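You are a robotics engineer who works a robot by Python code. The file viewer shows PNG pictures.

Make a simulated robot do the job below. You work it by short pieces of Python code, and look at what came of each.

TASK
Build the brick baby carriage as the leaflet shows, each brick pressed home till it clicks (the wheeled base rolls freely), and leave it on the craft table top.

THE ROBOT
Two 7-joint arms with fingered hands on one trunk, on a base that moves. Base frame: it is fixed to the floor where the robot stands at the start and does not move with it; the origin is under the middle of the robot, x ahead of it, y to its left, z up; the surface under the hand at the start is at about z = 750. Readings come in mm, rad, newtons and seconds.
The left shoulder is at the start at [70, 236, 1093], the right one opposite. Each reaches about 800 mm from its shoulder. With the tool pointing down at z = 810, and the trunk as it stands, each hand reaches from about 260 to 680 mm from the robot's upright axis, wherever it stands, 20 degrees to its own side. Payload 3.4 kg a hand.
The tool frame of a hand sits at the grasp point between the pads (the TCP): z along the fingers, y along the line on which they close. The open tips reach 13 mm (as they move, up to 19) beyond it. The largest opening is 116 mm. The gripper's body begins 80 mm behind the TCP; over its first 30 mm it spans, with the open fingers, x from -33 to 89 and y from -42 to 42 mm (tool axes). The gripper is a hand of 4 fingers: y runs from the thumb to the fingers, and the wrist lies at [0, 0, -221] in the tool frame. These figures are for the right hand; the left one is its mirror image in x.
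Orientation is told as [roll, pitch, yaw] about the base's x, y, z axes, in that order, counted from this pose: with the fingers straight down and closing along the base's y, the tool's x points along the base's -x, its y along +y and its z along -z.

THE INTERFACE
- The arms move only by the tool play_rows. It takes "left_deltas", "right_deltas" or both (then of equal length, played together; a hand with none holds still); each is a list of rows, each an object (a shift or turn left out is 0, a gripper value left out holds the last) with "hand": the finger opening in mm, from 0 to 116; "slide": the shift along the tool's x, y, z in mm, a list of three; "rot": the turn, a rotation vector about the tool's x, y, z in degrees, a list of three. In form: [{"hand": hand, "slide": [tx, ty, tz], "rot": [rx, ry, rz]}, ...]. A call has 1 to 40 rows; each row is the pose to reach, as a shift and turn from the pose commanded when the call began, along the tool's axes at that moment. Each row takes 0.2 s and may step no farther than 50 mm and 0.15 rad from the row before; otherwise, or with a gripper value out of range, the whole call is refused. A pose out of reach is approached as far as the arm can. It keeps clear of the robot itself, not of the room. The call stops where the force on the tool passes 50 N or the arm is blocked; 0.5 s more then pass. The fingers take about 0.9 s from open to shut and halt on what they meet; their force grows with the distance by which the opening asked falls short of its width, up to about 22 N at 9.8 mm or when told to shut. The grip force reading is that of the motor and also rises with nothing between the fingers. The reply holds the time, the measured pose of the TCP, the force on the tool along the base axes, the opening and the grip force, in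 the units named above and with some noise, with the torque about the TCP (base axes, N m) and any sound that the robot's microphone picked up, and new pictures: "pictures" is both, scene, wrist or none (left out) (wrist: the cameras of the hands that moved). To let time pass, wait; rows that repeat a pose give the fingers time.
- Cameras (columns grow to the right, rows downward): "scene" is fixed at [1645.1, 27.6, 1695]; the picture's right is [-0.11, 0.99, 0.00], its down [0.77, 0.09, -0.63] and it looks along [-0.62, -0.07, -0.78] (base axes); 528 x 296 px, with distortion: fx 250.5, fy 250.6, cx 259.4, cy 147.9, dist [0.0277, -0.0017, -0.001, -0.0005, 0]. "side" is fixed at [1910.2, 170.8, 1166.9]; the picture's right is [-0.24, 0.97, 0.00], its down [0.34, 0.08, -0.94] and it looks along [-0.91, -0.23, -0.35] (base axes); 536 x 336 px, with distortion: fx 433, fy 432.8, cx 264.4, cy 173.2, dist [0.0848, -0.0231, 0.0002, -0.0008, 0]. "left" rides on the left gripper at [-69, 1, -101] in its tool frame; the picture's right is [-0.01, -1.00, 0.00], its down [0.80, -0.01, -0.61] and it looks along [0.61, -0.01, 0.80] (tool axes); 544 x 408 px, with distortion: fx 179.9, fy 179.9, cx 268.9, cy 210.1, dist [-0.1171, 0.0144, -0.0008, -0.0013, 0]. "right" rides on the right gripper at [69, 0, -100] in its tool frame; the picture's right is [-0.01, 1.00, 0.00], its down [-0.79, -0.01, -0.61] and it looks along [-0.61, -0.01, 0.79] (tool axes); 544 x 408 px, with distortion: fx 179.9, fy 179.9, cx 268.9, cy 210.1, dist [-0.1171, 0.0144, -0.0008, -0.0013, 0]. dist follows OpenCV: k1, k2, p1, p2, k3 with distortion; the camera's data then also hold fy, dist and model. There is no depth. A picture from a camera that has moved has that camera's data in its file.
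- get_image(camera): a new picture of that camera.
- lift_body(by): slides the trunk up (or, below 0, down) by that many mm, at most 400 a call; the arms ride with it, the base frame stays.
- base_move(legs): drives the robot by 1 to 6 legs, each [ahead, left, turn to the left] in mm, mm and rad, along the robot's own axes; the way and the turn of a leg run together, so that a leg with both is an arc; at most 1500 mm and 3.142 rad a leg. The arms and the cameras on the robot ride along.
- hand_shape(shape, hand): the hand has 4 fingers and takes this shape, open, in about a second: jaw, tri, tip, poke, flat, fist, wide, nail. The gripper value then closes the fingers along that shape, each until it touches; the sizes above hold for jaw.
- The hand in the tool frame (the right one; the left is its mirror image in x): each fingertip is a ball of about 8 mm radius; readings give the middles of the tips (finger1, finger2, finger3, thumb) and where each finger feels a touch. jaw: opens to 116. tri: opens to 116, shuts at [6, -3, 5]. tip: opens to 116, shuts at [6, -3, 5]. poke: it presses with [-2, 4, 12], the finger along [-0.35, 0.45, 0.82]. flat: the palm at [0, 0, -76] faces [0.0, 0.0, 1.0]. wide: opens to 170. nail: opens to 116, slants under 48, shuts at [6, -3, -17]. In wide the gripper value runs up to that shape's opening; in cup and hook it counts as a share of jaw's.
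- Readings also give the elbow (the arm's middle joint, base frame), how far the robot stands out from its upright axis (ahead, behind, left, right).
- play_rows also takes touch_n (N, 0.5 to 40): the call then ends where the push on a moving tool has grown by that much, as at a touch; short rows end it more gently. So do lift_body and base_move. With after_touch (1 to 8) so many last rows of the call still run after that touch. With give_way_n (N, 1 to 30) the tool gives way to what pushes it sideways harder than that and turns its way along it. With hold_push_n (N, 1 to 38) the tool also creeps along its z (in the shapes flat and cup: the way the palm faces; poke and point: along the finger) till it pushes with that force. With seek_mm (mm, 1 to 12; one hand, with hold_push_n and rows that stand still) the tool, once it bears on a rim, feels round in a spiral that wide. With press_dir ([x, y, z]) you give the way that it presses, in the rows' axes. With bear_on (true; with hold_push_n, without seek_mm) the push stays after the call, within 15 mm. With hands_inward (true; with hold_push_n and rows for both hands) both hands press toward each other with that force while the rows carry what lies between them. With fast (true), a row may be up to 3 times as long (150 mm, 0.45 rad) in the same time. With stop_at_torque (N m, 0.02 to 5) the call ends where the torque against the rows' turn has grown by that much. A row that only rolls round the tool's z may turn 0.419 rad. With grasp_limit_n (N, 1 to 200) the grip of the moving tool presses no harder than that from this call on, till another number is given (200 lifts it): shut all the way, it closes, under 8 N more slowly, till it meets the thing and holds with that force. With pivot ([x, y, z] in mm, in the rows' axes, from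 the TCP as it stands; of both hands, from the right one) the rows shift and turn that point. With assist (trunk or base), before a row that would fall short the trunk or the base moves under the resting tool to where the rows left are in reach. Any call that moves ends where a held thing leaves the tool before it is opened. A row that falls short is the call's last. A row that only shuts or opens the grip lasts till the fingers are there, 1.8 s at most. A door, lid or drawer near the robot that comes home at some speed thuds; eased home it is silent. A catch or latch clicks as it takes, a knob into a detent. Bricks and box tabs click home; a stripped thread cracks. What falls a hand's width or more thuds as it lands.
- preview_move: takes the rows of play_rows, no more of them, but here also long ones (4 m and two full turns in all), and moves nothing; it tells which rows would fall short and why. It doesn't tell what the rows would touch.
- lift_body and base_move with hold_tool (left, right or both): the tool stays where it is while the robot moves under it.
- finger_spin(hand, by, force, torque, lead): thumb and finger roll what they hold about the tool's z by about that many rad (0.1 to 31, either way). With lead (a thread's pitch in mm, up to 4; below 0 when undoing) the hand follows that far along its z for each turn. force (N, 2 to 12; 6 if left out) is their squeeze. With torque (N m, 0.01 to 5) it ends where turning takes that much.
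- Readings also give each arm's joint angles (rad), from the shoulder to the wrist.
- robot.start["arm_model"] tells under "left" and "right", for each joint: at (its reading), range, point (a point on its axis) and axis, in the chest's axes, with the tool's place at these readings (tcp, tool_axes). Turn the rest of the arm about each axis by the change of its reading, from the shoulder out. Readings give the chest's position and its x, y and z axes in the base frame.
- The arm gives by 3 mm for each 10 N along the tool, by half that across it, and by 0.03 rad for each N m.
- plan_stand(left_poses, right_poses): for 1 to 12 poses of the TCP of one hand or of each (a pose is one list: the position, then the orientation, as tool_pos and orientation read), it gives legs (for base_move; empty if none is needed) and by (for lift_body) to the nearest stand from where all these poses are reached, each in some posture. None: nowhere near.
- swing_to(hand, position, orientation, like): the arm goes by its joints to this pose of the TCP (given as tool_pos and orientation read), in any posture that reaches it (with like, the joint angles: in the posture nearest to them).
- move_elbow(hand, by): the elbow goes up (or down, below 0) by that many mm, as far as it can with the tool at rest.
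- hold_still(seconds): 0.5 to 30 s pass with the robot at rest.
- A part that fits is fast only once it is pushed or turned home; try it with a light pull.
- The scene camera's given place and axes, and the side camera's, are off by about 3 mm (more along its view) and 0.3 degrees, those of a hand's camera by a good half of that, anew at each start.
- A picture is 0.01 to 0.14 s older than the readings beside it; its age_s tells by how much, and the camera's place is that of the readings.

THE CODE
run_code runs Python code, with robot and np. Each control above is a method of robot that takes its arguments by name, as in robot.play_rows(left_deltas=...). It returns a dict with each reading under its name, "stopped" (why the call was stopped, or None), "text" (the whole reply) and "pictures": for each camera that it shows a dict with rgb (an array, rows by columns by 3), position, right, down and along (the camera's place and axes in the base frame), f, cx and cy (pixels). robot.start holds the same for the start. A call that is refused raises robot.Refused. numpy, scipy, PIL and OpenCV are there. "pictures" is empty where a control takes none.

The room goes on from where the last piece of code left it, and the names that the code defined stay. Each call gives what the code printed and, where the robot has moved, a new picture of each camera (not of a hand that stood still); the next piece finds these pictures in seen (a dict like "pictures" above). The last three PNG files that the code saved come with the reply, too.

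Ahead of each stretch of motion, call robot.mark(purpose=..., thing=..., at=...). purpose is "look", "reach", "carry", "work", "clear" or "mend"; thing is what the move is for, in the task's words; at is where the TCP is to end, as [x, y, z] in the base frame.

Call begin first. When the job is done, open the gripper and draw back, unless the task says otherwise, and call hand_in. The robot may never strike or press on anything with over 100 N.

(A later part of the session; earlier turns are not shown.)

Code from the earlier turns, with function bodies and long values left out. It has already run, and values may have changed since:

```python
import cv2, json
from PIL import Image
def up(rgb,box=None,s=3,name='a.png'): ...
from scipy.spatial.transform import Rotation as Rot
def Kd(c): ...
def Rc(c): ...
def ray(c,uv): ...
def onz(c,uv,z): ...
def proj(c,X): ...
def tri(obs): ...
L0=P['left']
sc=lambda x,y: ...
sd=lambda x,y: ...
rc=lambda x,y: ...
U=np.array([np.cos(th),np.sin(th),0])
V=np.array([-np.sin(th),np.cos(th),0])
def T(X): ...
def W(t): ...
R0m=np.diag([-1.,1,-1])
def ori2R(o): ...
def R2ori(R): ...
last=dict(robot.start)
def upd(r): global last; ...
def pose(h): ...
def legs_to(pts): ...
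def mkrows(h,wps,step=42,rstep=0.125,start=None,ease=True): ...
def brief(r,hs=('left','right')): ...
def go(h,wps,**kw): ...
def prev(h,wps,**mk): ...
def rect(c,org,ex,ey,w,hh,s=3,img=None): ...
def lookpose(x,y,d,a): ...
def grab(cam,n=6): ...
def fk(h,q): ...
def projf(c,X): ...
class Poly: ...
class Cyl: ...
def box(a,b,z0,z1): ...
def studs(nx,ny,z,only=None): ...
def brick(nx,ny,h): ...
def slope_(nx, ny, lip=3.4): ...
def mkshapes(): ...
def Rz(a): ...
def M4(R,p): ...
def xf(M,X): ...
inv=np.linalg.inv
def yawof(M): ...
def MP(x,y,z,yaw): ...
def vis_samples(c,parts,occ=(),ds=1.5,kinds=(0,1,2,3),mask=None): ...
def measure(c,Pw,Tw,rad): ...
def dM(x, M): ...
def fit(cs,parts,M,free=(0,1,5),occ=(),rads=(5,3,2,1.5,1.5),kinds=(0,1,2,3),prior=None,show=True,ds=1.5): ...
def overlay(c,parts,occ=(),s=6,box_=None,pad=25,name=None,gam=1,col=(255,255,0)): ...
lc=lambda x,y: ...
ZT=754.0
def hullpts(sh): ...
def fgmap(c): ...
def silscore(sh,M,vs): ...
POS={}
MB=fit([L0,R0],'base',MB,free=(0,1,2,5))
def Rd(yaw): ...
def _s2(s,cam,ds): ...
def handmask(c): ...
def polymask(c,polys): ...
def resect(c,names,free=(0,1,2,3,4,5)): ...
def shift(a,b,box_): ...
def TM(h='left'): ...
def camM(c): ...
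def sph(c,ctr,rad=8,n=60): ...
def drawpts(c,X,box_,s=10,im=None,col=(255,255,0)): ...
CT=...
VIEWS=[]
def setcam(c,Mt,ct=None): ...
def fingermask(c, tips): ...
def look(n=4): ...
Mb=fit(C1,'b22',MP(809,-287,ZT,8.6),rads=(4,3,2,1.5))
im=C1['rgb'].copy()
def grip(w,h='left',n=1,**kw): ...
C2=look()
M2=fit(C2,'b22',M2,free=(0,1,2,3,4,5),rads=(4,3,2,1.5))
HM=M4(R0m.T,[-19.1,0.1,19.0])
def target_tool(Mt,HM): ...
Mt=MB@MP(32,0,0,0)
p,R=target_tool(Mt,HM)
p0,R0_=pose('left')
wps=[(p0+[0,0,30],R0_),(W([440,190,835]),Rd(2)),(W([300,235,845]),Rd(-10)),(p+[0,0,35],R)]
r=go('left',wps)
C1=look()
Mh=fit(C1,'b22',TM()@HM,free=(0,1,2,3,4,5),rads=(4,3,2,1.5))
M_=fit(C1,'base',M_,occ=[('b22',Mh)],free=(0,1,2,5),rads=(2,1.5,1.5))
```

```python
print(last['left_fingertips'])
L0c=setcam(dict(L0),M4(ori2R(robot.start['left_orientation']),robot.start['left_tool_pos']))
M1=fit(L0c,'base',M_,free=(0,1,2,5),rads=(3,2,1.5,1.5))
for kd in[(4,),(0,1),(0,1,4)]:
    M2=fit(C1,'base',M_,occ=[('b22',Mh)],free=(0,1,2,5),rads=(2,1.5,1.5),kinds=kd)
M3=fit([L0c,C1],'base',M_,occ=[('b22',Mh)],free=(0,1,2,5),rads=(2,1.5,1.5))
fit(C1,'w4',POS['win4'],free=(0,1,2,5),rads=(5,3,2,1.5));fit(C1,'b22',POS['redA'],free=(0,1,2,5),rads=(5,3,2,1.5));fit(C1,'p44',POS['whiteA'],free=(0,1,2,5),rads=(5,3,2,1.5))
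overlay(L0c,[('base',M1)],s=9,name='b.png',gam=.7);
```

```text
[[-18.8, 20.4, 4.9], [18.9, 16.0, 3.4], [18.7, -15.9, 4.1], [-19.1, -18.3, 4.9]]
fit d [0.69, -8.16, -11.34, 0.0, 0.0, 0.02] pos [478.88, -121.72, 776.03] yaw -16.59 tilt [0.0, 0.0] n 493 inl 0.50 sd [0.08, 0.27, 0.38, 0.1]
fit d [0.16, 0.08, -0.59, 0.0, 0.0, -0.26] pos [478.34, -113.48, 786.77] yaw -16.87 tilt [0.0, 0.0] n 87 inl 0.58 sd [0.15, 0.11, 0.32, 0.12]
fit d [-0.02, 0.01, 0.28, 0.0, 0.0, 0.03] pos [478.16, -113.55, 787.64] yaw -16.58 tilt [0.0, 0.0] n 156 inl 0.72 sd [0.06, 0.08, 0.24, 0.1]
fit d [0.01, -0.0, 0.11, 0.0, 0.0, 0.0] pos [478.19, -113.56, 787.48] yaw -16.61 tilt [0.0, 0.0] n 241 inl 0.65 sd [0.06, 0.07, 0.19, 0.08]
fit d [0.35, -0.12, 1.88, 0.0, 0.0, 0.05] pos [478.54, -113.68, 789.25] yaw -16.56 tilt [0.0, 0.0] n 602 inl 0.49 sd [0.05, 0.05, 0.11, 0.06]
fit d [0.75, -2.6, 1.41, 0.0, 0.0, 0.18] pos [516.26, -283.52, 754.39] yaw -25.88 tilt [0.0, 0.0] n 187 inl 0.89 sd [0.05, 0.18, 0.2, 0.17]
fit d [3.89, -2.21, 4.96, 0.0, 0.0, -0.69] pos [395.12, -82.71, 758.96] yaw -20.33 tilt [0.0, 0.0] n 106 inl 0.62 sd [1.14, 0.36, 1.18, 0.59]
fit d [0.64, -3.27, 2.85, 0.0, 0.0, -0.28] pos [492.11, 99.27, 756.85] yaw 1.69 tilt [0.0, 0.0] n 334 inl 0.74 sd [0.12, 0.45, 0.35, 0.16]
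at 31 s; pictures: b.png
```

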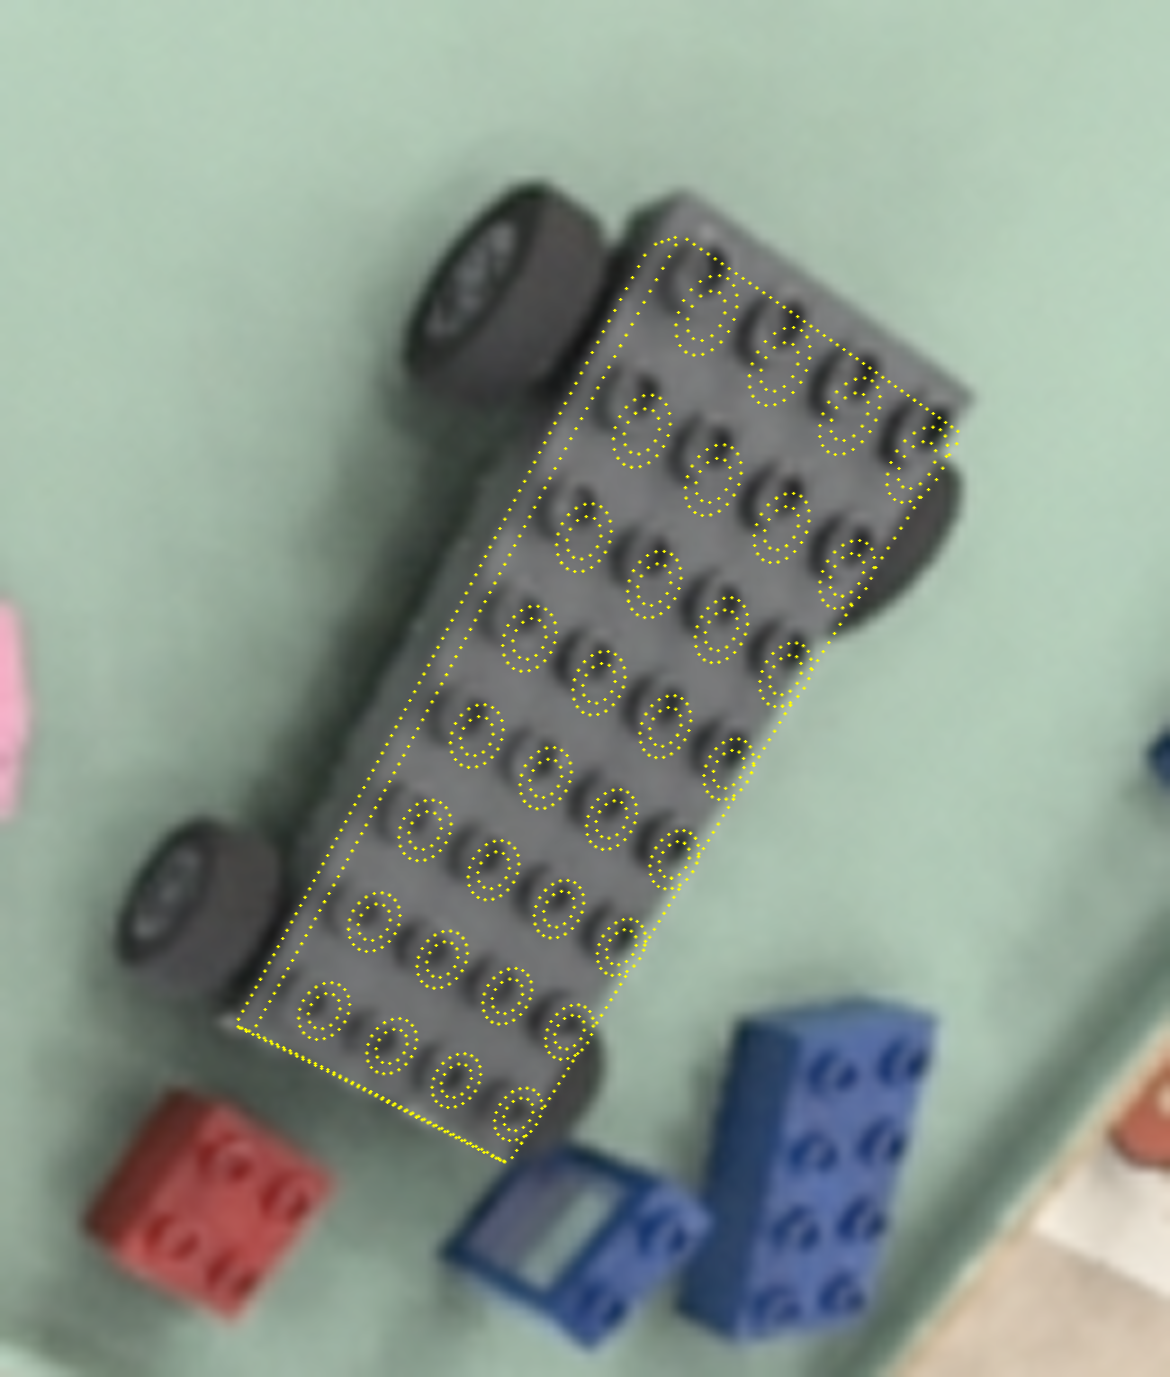

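```python
MB=M2.copy()
HM=inv(TM())@Mh
HM=M4(R0m.T,[-19.5,0.3,18.9])
Mt=MB@MP(32,0,0,0);p,R=target_tool(Mt,HM)
rows=mkrows('left',[(p+[0,0,8],R)],step=10)
for x in rows:x['hand']=0
r=upd(robot.play_rows(left_deltas=rows));brief(r,('left',));print(r['left_fingertips'])
C1=look()
Mh=fit(C1,'b22',TM()@HM,free=(0,1,2,3,4,5),rads=(4,3,2,1.5));print('in tool',xf(inv(TM()),Mh[:3,3]))
M_=fit(C1,'base',MB,occ=[('b22',Mh)],free=(0,1,2,5),rads=(3,2,1.5,1.5))
def rel(Mt,Mh):
    X=inv(Mt)@Mh;print('REL pos',np.round(X[:3,3],2).tolist(),'rot',np.round(np.degrees(Rot.from_matrix(X[:3,:3]).as_rotvec()),2).tolist());return X
rel(M_@MP(32,0,0,0),Mh)
overlay(C1,[('b22',Mh),('base',M_)],s=6,name='b.png',gam=.7);
```

```text
stopped: None clock 32.1
left pos [491.0, -117.8, 815.7] T [171.2 202.2 815.7] ori [-0.002, 0.004, -0.291] F [0.6, -0.7, -0.5] tq [0.03, -0.01, -0.01] w 17.5 g 22.4 q [1.632, 2.496, -1.81, 2.335, -1.749, 1.461, -2.295] elb [ -28.3  -26.9 1074. ]
  > left_touch: [[-18.9, 16.7, 5.5], -, -, [-18.2, -13.7, 4.7]]
  > left joints allow a turn about the tool's z of: [0.698, -5.236]
[[-19.1, 17.5, 4.4], [18.2, 5.0, 0.2], [19.8, -4.5, -0.2], [-18.5, -16.1, 3.8]]
fit d [0.5, 0.11, 0.95, -1.42, 0.06, 0.18] pos [510.18, -123.01, 797.67] yaw -16.49 tilt [0.31, 1.47] n 110 inl 0.87 sd [0.11, 0.14, 0.23, 0.45, 0.34, 0.29]
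in tool [-19.9   0.5  17.9]
fit d [1.08, 0.13, 1.45, 0.0, 0.0, 0.02] pos [479.27, -113.43, 788.93] yaw -16.58 tilt [0.0, 0.0] n 237 inl 0.65 sd [0.05, 0.06, 0.15, 0.07]
REL pos [0.35, -0.36, 8.74] rot [-1.5, -0.12, 0.09]
at 32 s; pictures: scene, left, side, b.png
```

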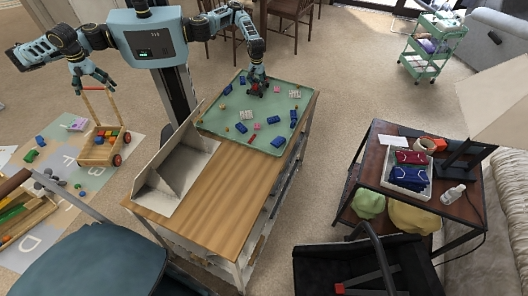

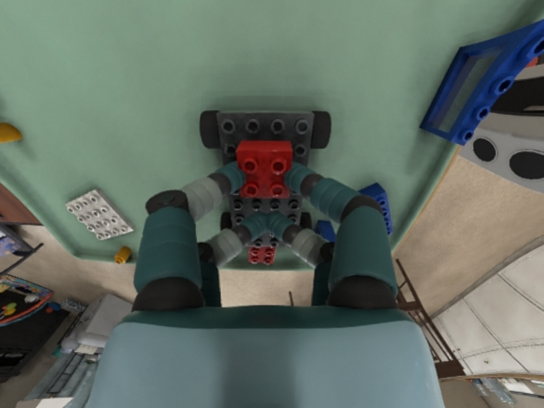

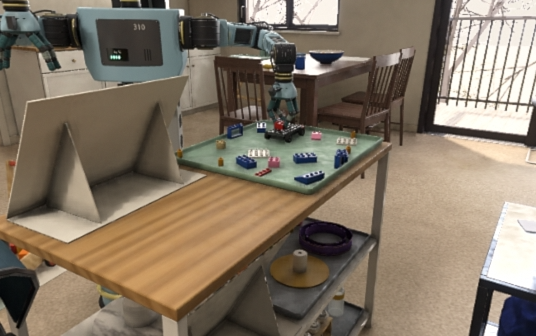

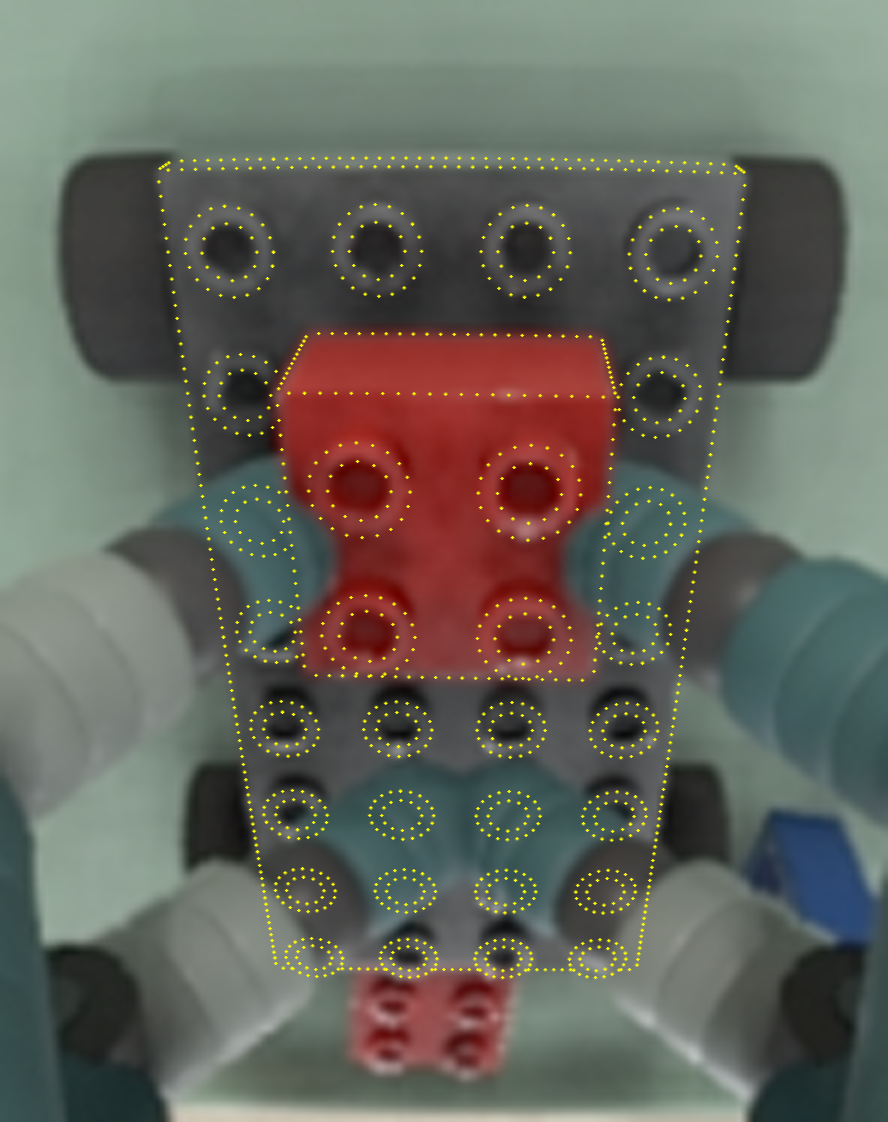

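```python
MB=M_.copy();HM=inv(TM())@Mh
Mt=MB@MP(32,0,0,0);p0,R=pose('left');d=Mt[:3,3]-Mh[:3,3];print(d)
robot.mark(purpose='work',thing='red 2x2 brick',at=list(p0+d))
r=go('left',[(p0+[d[0],d[1],-2.5],R),(p0+d-[0,0,2],R)],step=2.5,ease=False,touch_n=4);print(r['left_fingertips'])
C1=look()
Mh=fit(C1,'b22',TM()@HM,free=(0,1,2,3,4,5),rads=(4,3,2,1.5));print('in tool',xf(inv(TM()),Mh[:3,3]))
M_=fit(C1,'base',MB,occ=[('b22',Mh)],free=(0,1,2,5),rads=(3,2,1.5,1.5))
rel(M_@MP(32,0,0,0),Mh)
overlay(C1,[('b22',Mh),('base',M_)],s=5,name='b.png',gam=.7);
```

```text
[-0.2  0.4 -8.7]
stopped: stopped in row 5 (left hand): the force on the tool changed by as much as was asked; the commanded pose now lies on the row's line, as far along as the tool got clock 33.6
left pos [490.3, -118.3, 808.8] T [170.7 201.5 808.8] ori [0.0, -0.001, -0.289] F [-0.3, -0.2, -0.7] tq [0.01, 0.02, 0.03] w 18.0 g 22.5 q [1.55, 2.48, -1.796, 2.332, -1.726, 1.384, -2.288] elb [ -29.8  -20.5 1090.1]
  > left_touch: [[-19.1, 16.8, 5.6], -, -, [-18.9, -14.0, 3.8]]
  > left joints allow a turn about the tool's z of: [0.698, -5.236]
  > stopped in row 5 (left hand): the force on the tool changed by as much as was asked; the commanded pose now lies on the row's line, as far along as the tool got
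[[-18.7, 18.1, 4.8], [18.2, 5.0, 0.2], [19.8, -4.5, -0.2], [-18.7, -16.5, 2.8]]
fit d [0.18, -0.06, 0.05, -0.46, -0.72, -0.03] pos [509.77, -123.52, 790.92] yaw -16.40 tilt [-0.72, 1.9] n 105 inl 0.90 sd [0.11, 0.15, 0.22, 0.46, 0.37, 0.29]
in tool [-20.1   0.5  17.9]
fit d [-0.42, -1.05, -1.01, 0.0, 0.0, 0.27] pos [478.86, -114.49, 787.93] yaw -16.31 tilt [0.0, 0.0] n 234 inl 0.69 sd [0.05, 0.06, 0.13, 0.07]
REL pos [0.21, 0.01, 2.99] rot [-1.62, -1.22, -0.11]
at 34 s; pictures: scene, left, side, b.png
```

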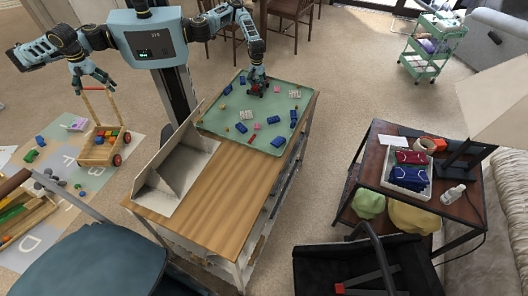

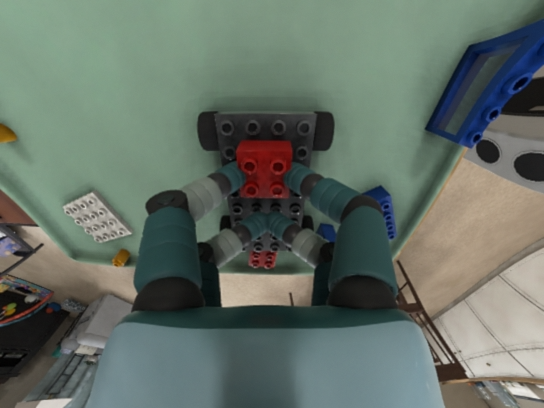

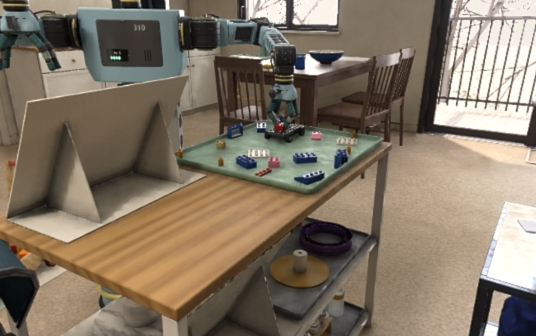

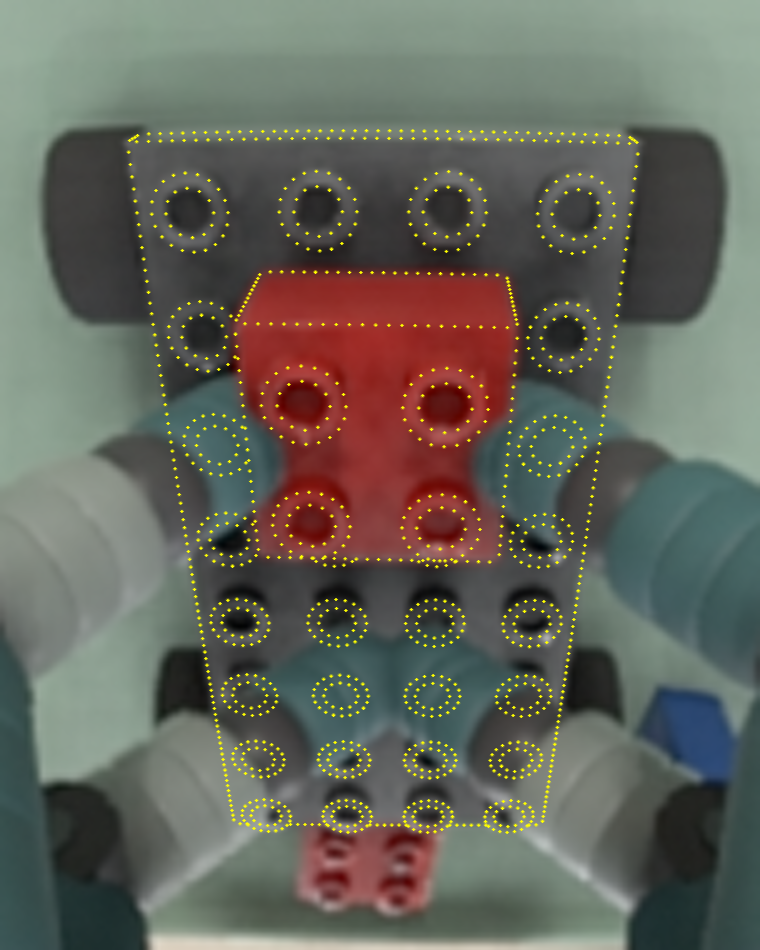

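```python
r=upd(robot.play_rows(left_deltas=[{}]*6,hold_push_n=15));brief(r,('left',));print(r['left_fingertips'])
C1=look()
Mh=fit(C1,'b22',TM()@HM,free=(0,1,2,3,4,5),rads=(4,3,2,1.5));print('in tool',xf(inv(TM()),Mh[:3,3]))
M_=fit(C1,'base',M_,occ=[('b22',Mh)],free=(0,1,2,5),rads=(3,2,1.5,1.5))
rel(M_@MP(32,0,0,0),Mh)
overlay(C1,[('b22',Mh),('base',M_)],s=5,name='b.png',gam=.7);
```

```text
stopped: None clock 35.0
left pos [491.0, -117.7, 805.2] T [171.1 202.3 805.2] ori [0.008, -0.007, -0.29] F [0.3, 2.6, 13.2] tq [0.03, -0.25, 0.05] w 17.0 g 21.5 q [1.546, 2.478, -1.813, 2.325, -1.735, 1.361, -2.29] elb [ -25.9  -24.6 1091. ]
  > left_mean force: [0.35, 1.03, 8.99]
  > left_touch: [[-18.5, 17.2, 5.3], -, -, [-18.9, -15.2, 4.0]]
  > right_mean force: [0.18, 0.07, 0.06]
  > left joints allow a turn about the tool's z of: [0.698, -5.236]
  > heard: click
[[-19.0, 18.2, 4.3], [18.2, 5.0, 0.2], [19.8, -4.5, -0.2], [-19.7, -15.4, 4.1]]
fit d [0.03, 0.2, 0.67, 1.41, -0.13, 0.18] pos [510.46, -122.57, 788.06] yaw -16.27 tilt [-0.59, -0.31] n 100 inl 0.87 sd [0.11, 0.15, 0.22, 0.49, 0.39, 0.29]
in tool [-19.9   0.8  17.3]
fit d [0.7, 1.03, 0.05, 0.0, 0.0, -0.05] pos [479.55, -113.45, 787.97] yaw -16.36 tilt [0.0, 0.0] n 231 inl 0.68 sd [0.05, 0.06, 0.13, 0.07]
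REL pos [0.23, -0.04, 0.09] rot [0.47, -0.47, 0.09]
at 35 s; pictures: scene, left, side, b.png
```

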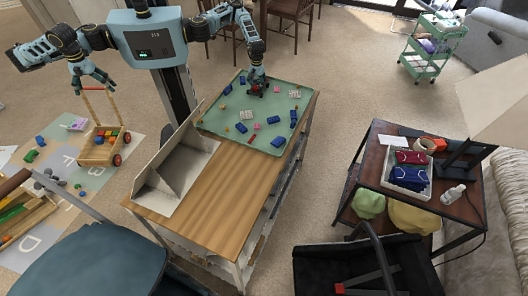

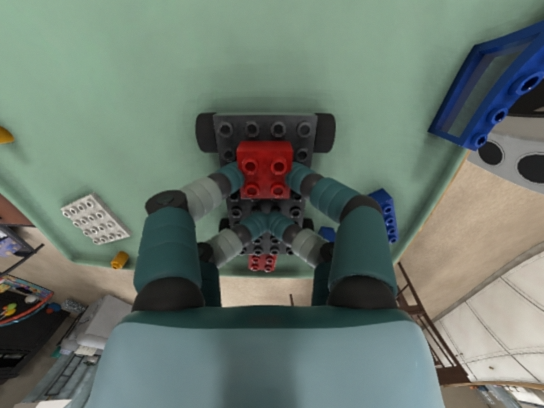

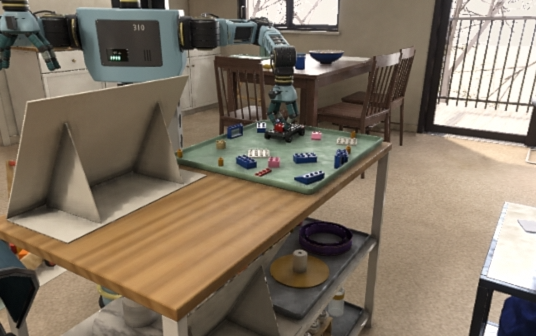

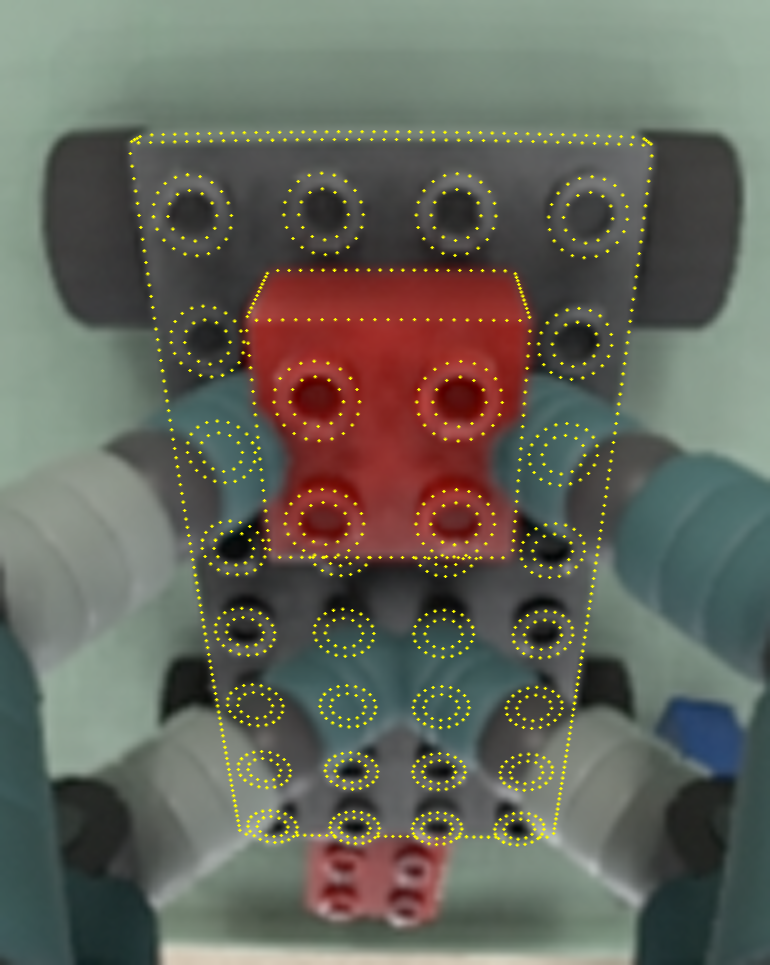

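```python
MB=M_.copy();p0,R=pose('left');R=Rd(yawof(MB));ax=MB[:3,0]
p1=p0+[0,0,.5]
robot.mark(purpose='carry',thing='wheeled base',at=list(p1+70*ax))
rows=mkrows('left',[(p0+[0,0,3.3],pose('left')[1]),(p0+[0,0,3.3]+70*ax,pose('left')[1])],step=14)
r=upd(robot.play_rows(left_deltas=rows));brief(r,('left',))
MB[:3,3]+=70*ax
BUILT=[('base',np.eye(4)),('b22',MP(32,0,0,0))]
C1=look();MB=fit(C1,BUILT,MB,free=(0,1,2,5),rads=(5,3,2,1.5,1.5))
a=onz(L0c,[lc(420,505),lc(700,645)],768);print('rim',T(a))
```

```text
stopped: None clock 36.9
left pos [557.6, -137.1, 804.1] T [240.5 204.8 804.1] ori [0.001, -0.003, -0.293] F [-0.2, -0.8, 6.4] tq [-0.03, -0.11, 0.04] w 17.2 g 22.1 q [1.581, 2.241, -1.833, 2.354, -1.759, 1.393, -2.021] elb [ -11.2   42.7 1082.3]
  > left_touch: [[-18.3, 16.5, 4.5], -, -, [-18.7, -15.2, 4.9]]
  > left joints allow a turn about the tool's z of: [0.873, -5.061]
fit d [-0.58, -0.06, -1.52, 0.0, 0.0, -0.19] pos [546.14, -133.24, 786.46] yaw -16.55 tilt [0.0, 0.0] n 346 inl 0.75 sd [0.04, 0.05, 0.1, 0.06]
rim [[ 29.4 349.1 768. ]
 [ 18.9 201.7 768. ]]
at 37 s; pictures: scene, left, side
```

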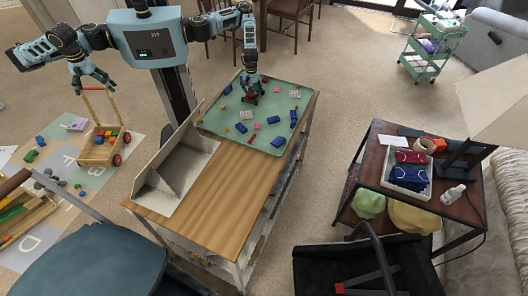

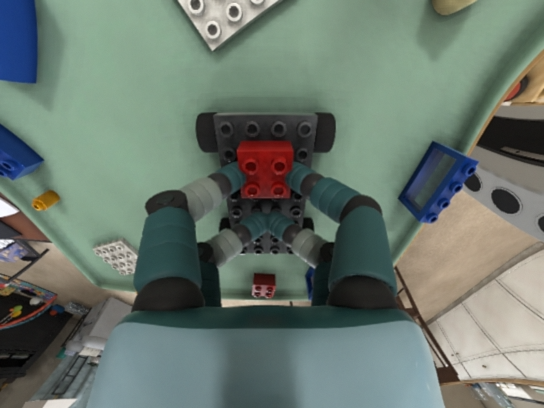

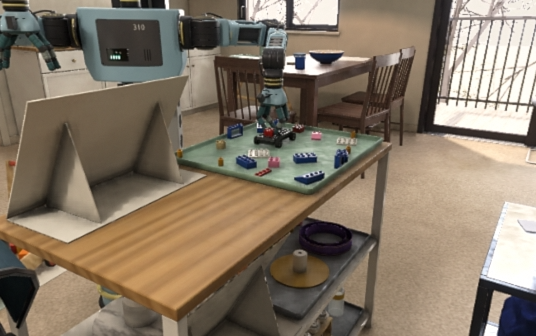

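```python
def topview(c,u0,v0,w,h,z,s=3,grid=50):
    im=rect(c,W([u0,v0+h,z]),U,-V,w,h,s).copy()
    for u in range(int(np.ceil(u0/grid))*grid,u0+w,grid):
        cv2.line(im,(int((u-u0)*s),0),(int((u-u0)*s),int(h*s)),(255,255,0),1);cv2.putText(im,str(u),(int((u-u0)*s)+2,14),0,.5,(255,255,0),1)
    for v in range(int(np.ceil(v0/grid))*grid,v0+h,grid):
        cv2.line(im,(0,int((v0+h-v)*s)),(int(w*s),int((v0+h-v)*s)),(255,255,0),1);cv2.putText(im,str(v),(2,int((v0+h-v)*s)-2),0,.5,(255,255,0),1)
    return im
Image.fromarray(topview(L0c,-10,-10,280,530,769,2.5)).save('a.png')
POS['redA']=fit(VIEWS[-4],'b22',MP(391,-82,ZT,-20),rads=(4,3,2,1.5));print(T(POS['redA'][:3,3]))
POS['whiteB']=fit(C1,'p44',MP(690,-150,ZT,15.3),rads=(8,5,3,2,1.5))
```

```text
fit d [-3.54, 2.52, 0.0, 0.0, 0.0, -2.14] pos [387.46, -79.48, 754.0] yaw -22.14 tilt [0.0, 0.0] n 83 inl 0.71 sd [0.2, 0.13, 0.72]
[ 60.8 206.  754. ]
fit d [1.61, -0.79, 0.0, 0.0, 0.0, 0.24] pos [691.61, -150.79, 754.0] yaw 15.54 tilt [0.0, 0.0] n 94 inl 0.97 sd [0.04, 0.08, 0.16]
at 37 s; pictures: a.png
```

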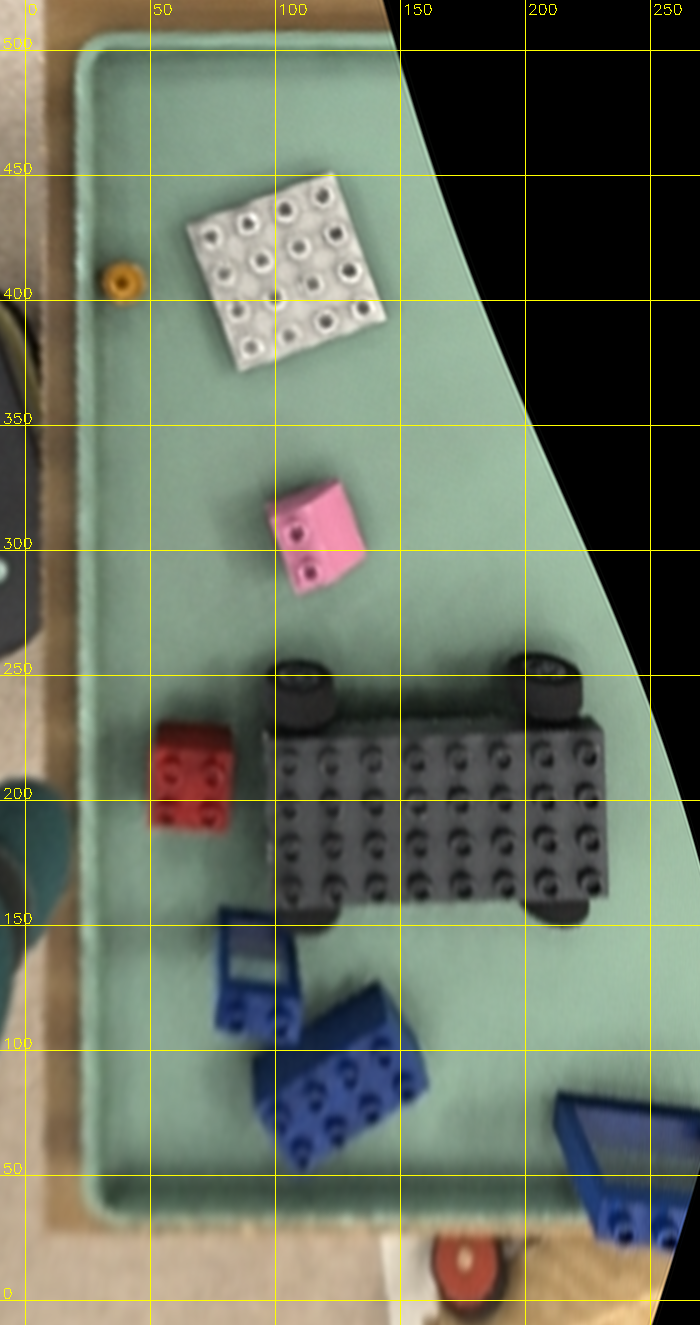

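```python
def release(w,up_=2.0,lift=0):
    rows=[{'slide':[0,0,-up_],'hand':float(w)},{'slide':[0,0,-up_],'hand':float(w)}]
    r=upd(robot.play_rows(left_deltas=rows));brief(r,('left',));return r
def yawpath(p0,y0,p1,y1,n=3,bulge=0,g0=None,g1=None):
    out=[]
    for k in range(1,n+1):
        t=k/n;out.append((p0+(p1-p0)*t+[0,0,bulge*4*t*(1-t)],Rd(y0+(y1-y0)*t))+((None,) if g1 is None else (g0+(g1-g0)*t,)))
    return out
robot.mark(purpose='clear',thing='red 2x2 brick',at=list(pose('left')[0]+[0,0,35]))
r=release(44,1.5)
POS['redA']=MP(391,-81,ZT,-20)
p0,R0_=pose('left');R=Rd(160);p=POS['redA'][:3,3]-R@np.array([-19,0,0])+[0,0,55]
wps=[(p0+[0,0,30],R0_)]+yawpath(p0+[0,0,30],-17,p,160,4,bulge=14)
prev('left',wps,rstep=.14)
robot.mark(purpose='reach',thing='second red 2x2 brick',at=list(p-[0,0,35]))
r=go('left',wps,rstep=.14,step=25)
C1=look();Mb=fit(C1,'b22',POS['redA']@MP(0,0,0,180),rads=(6,4,3,2,1.5));fit(C1,'b22',Mb,free=(0,1,2,5),rads=(2,1.5,1.5))
overlay(C1,[('b22',Mb)]+[(s,MB@L) for s,L in BUILT],s=4,name='b.png',gam=.7);
```

```text
stopped: None clock 37.9
left pos [556.9, -136.7, 804.1] T [239.7 204.9 804.1] ori [0.0, -0.001, -0.293] F [0.8, 0.9, 3.5] tq [-0.03, 0.05, -0.06] w 43.0 g 0.1 q [1.58, 2.244, -1.834, 2.354, -1.759, 1.391, -2.023] elb [ -13.    37.8 1083.5]
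  > left_touch: [-, -, [19.6, -22.5, 12.5], -]
  > left joints allow a turn about the tool's z of: [0.873, -5.061]
every row is in reach
left fingertips at the last pose, as now bent (base frame): [[381.0, -111.0, 805.0], [420.0, -115.0, 806.0], [434.0, -75.0, 806.0], [402.0, -52.0, 805.0]]
stopped: None clock 43.4
left pos [408.3, -88.4, 808.8] T [ 83.4 204.1 808.8] ori [0.003, 0.003, 2.795] F [-0.5, 0.2, 0.0] tq [0.0, -0.03, 0.01] w 45.7 g 0.0 q [0.789, 2.56, -1.665, 2.185, -1.248, 0.784, 0.391] elb [  19.1   -4.9 1241.9]
  > left joints allow a turn about the tool's z of: [3.316, -3.665]
fit d [0.13, -0.4, 0.0, 0.0, 0.0, -2.84] pos [391.13, -81.4, 754.0] yaw 157.16 tilt [0.0, 0.0] n 141 inl 0.90 sd [0.06, 0.05, 0.27]
fit d [0.43, -0.18, -1.31, 0.0, 0.0, 0.06] pos [391.57, -81.58, 752.69] yaw 157.22 tilt [0.0, 0.0] n 141 inl 0.92 sd [0.11, 0.06, 0.32, 0.25]
at 43 s; pictures: scene, left, side, b.png
```

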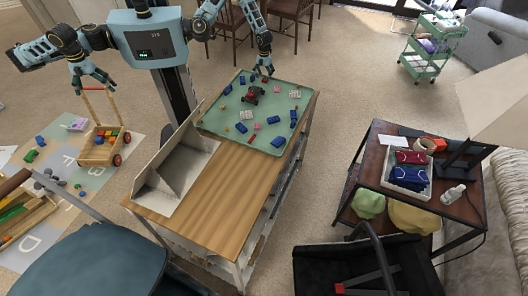

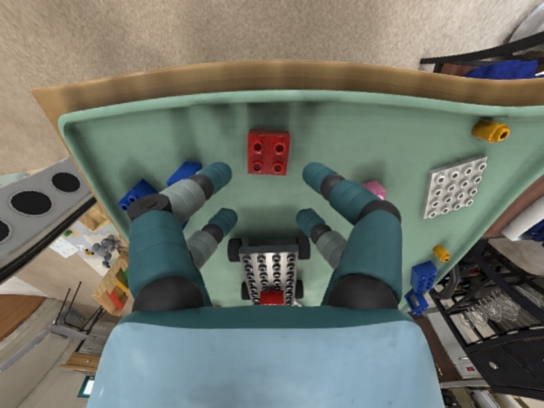

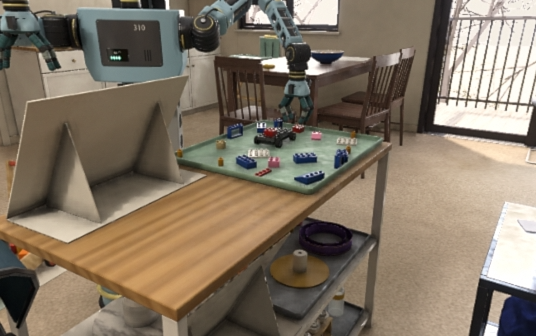

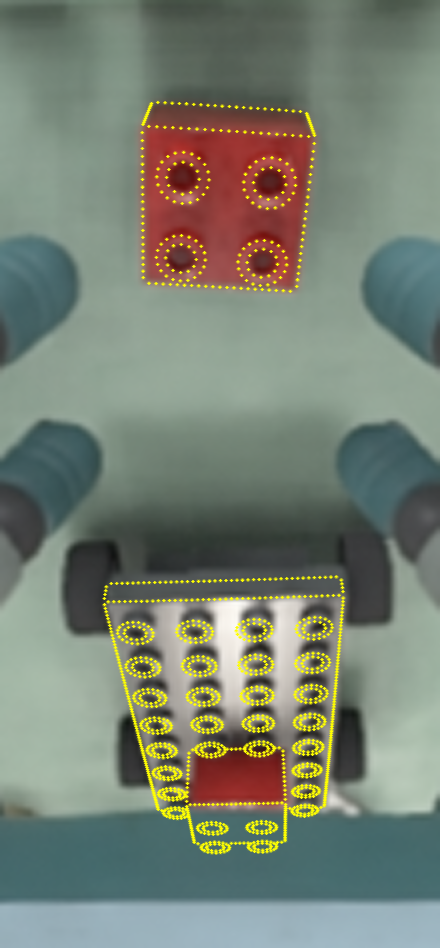

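```python
def HMof(x,z,k=0,y=0): return M4(R0m.T@Rz(np.radians(k)),[x,y,z])
def held(c,sh,HM,free=(0,1,2,3,4,5),rads=(4,3,2,1.5),prior=(3,3,3,4,4,4),occ=()):
    Mh=fit(c,sh,c['TM']@HM,free=free,rads=rads,prior=prior,occ=occ);H=inv(c['TM'])@Mh
    print('  in tool',np.round(H[:3,3],2).tolist(),'drot',np.round(np.degrees(Rot.from_matrix(H[:3,:3]@HM[:3,:3].T).as_rotvec()),2).tolist());return Mh,H
def model(c,Mh=None,sh=None,rads=(3,2,1.5,1.5),free=(0,1,2,5)):
    global MB
    MB=fit(c,BUILT,MB,occ=[] if Mh is None else [(sh,Mh)],free=free,rads=rads);return MB
def show(c,extra=(),s=5,name='b.png',gam=.7,**k): overlay(c,[(s_,MB@L) for s_,L in BUILT]+list(extra),s=s,name=name,gam=gam,**k)
HM=HMof(-19,19.5)
p,R=target_tool(Mb,HM)
r=go('left',[(p+[0,0,20],R,42),(p,R,42)],step=14)
r=grip(0)
C1=look();Mh,HM=held(C1,'b22',HM)
LT=MP(-32,0,0,180)
p0,R0_=pose('left');p,R=target_tool(MB@LT,HMof(HM[0,3],HM[2,3],0,HM[1,3]))
wps=[(p0+[0,0,40],R0_),(p0*.6+p*.4+[0,0,40],R),(p+[0,0,22],R),(p+[0,0,11],R)]
robot.mark(purpose='carry',thing='second red 2x2 brick',at=list(p))
r=go('left',wps,step=22)
C1=look();Mh,HM=held(C1,'b22',HM);model(C1,Mh,'b22',rads=(5,3,2,1.5,1.5));rel(MB@LT,Mh);show(C1,[('b22',Mh)])
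```

```text
stopped: None clock 44.7
left pos [408.3, -89.3, 775.7] T [ 83.7 203.3 775.7] ori [-0.003, -0.001, 2.744] F [1.1, 0.4, 0.0] tq [0.02, 0.01, 0.01] w 41.6 g 0.1 q [0.771, 2.463, -1.74, 2.161, -1.333, 0.677, 0.414] elb [  16.5   13.9 1226.9]
  > left joints allow a turn about the tool's z of: [3.491, -4.538]
stopped: None clock 45.9
left pos [409.4, -88.6, 776.0] T [ 84.5 204.3 776. ] ori [-0.006, -0.004, 2.747] F [0.4, 0.1, 3.8] tq [0.06, 0.08, -0.02] w 15.5 g 0.1 q [0.77, 2.461, -1.735, 2.161, -1.335, 0.681, 0.417] elb [  15.2   16.5 1228.1]
  > left_mean force: [0.31, 0.46, 2.09]
  > right_mean force: [-0.01, -0.07, -0.06]
  > left joints allow a turn about the tool's z of: [3.491, -4.538]
[[-18.7, 22.6, 5.1], [19.1, 12.1, 4.9], [18.6, -15.5, 3.8], [-19.0, -18.5, 5.3]]
fit d [-1.69, -1.02, -1.75, 0.08, 0.16, 0.14] pos [390.14, -82.18, 754.83] yaw 157.53 tilt [0.24, -0.48] n 114 inl 0.90 sd [0.12, 0.16, 0.23, 0.46, 0.31, 0.27]
  in tool [-20.16, 1.6, 21.24] drot [0.01, -0.18, -0.14]
stopped: None clock 48.4
left pos [534.7, -127.5, 815.8] T [215.7 206.7 815.8] ori [0.008, -0.001, 2.848] F [-0.4, 0.0, -0.8] tq [0.0, 0.03, -0.02] w 0.1 g 22.0 q [0.375, 2.424, -1.171, 2.347, -1.218, 0.66, 0.925] elb [  80.1   69.8 1271.4]
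  > left joints allow a turn about the tool's z of: [4.014, -2.269]
fit d [1.91, -1.36, 0.82, -2.26, -8.5, 0.09] pos [516.78, -124.71, 795.41] yaw 163.39 tilt [-8.11, 2.61] n 25 inl 0.42 sd [0.35, 0.59, 1.27, 1.65, 0.84, 0.71]
  in tool [-17.94, 2.36, 20.43] drot [0.29, 8.79, -0.02]
fit d [-0.73, 1.49, 1.08, 0.0, 0.0, 0.12] pos [545.41, -131.75, 787.54] yaw -16.43 tilt [0.0, 0.0] n 228 inl 0.74 sd [0.05, 0.07, 0.16, 0.08]
REL pos [-2.55, 1.35, 7.86] rot [0.19, 8.55, -0.2]
at 49 s; pictures: scene, left, side, b.png
```

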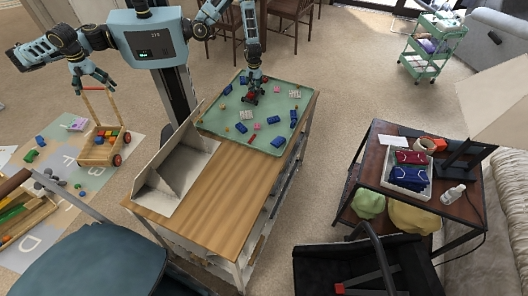

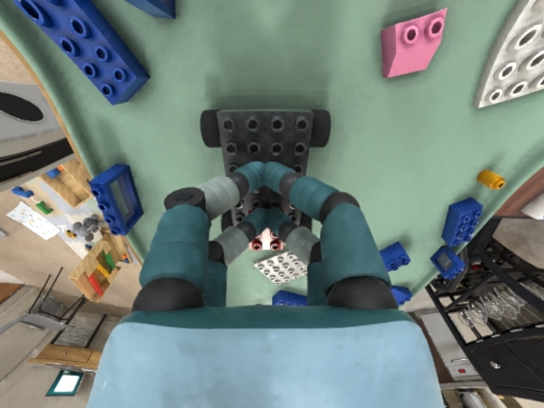

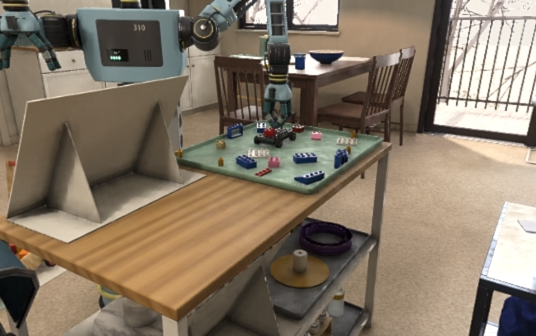

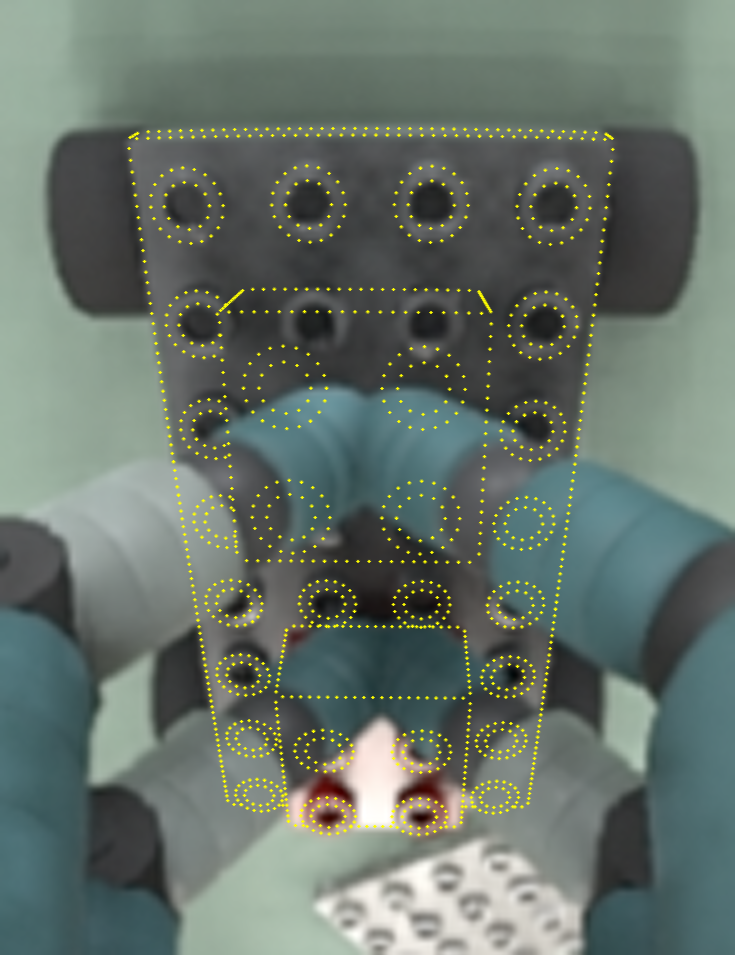

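```python
p0,R0_=pose('left');p,R=target_tool(Mb,HMof(-19,19.5))
robot.mark(purpose='mend',thing='second red 2x2 brick',at=list(p))
wps=[(p0+[0,0,16],R0_,0),(p0*.4+p*.6+[0,0,36],R,44),(p+[0,0,30],R,44)]
r=go('left',wps,step=22)
C1=look();Mb=fit(C1,'b22',Mb,rads=(6,4,3,2,1.5));fit(C1,'b22',Mb,free=(0,1,2,5),rads=(2,1.5,1.5))
overlay(VIEWS[-3],[],name=None) if False else None
c=VIEWS[-3];Image.fromarray(drawpts(c,np.vstack([sph(c,xf(c['TM'],t))[0] for t in c['tips']]),(200,110,340,250),9)).save('a.png')
overlay(C1,[('b22',Mb)],s=4,name='b.png',gam=.7);
```

```text
stopped: None clock 50.7
left pos [408.0, -90.1, 805.4] T [ 83.7 202.4 805.4] ori [-0.003, -0.002, 2.745] F [-1.2, -0.6, -0.5] tq [-0.01, 0.0, -0.01] w 43.5 g 0.0 q [0.616, 2.539, -1.646, 2.194, -1.14, 0.635, 0.291] elb [  38.2   10.7 1261.3]
  > left joints allow a turn about the tool's z of: [3.316, -4.014]
fit d [-0.2, -1.25, 0.0, 0.0, 0.0, 0.01] pos [390.93, -82.65, 754.0] yaw 157.17 tilt [0.0, 0.0] n 142 inl 0.90 sd [0.06, 0.05, 0.27]
fit d [-0.36, 0.17, 1.37, 0.0, 0.0, -0.02] pos [390.57, -82.48, 755.37] yaw 157.15 tilt [0.0, 0.0] n 142 inl 0.95 sd [0.1, 0.06, 0.29, 0.24]
at 51 s; pictures: scene, left, side, a.png, b.png
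```

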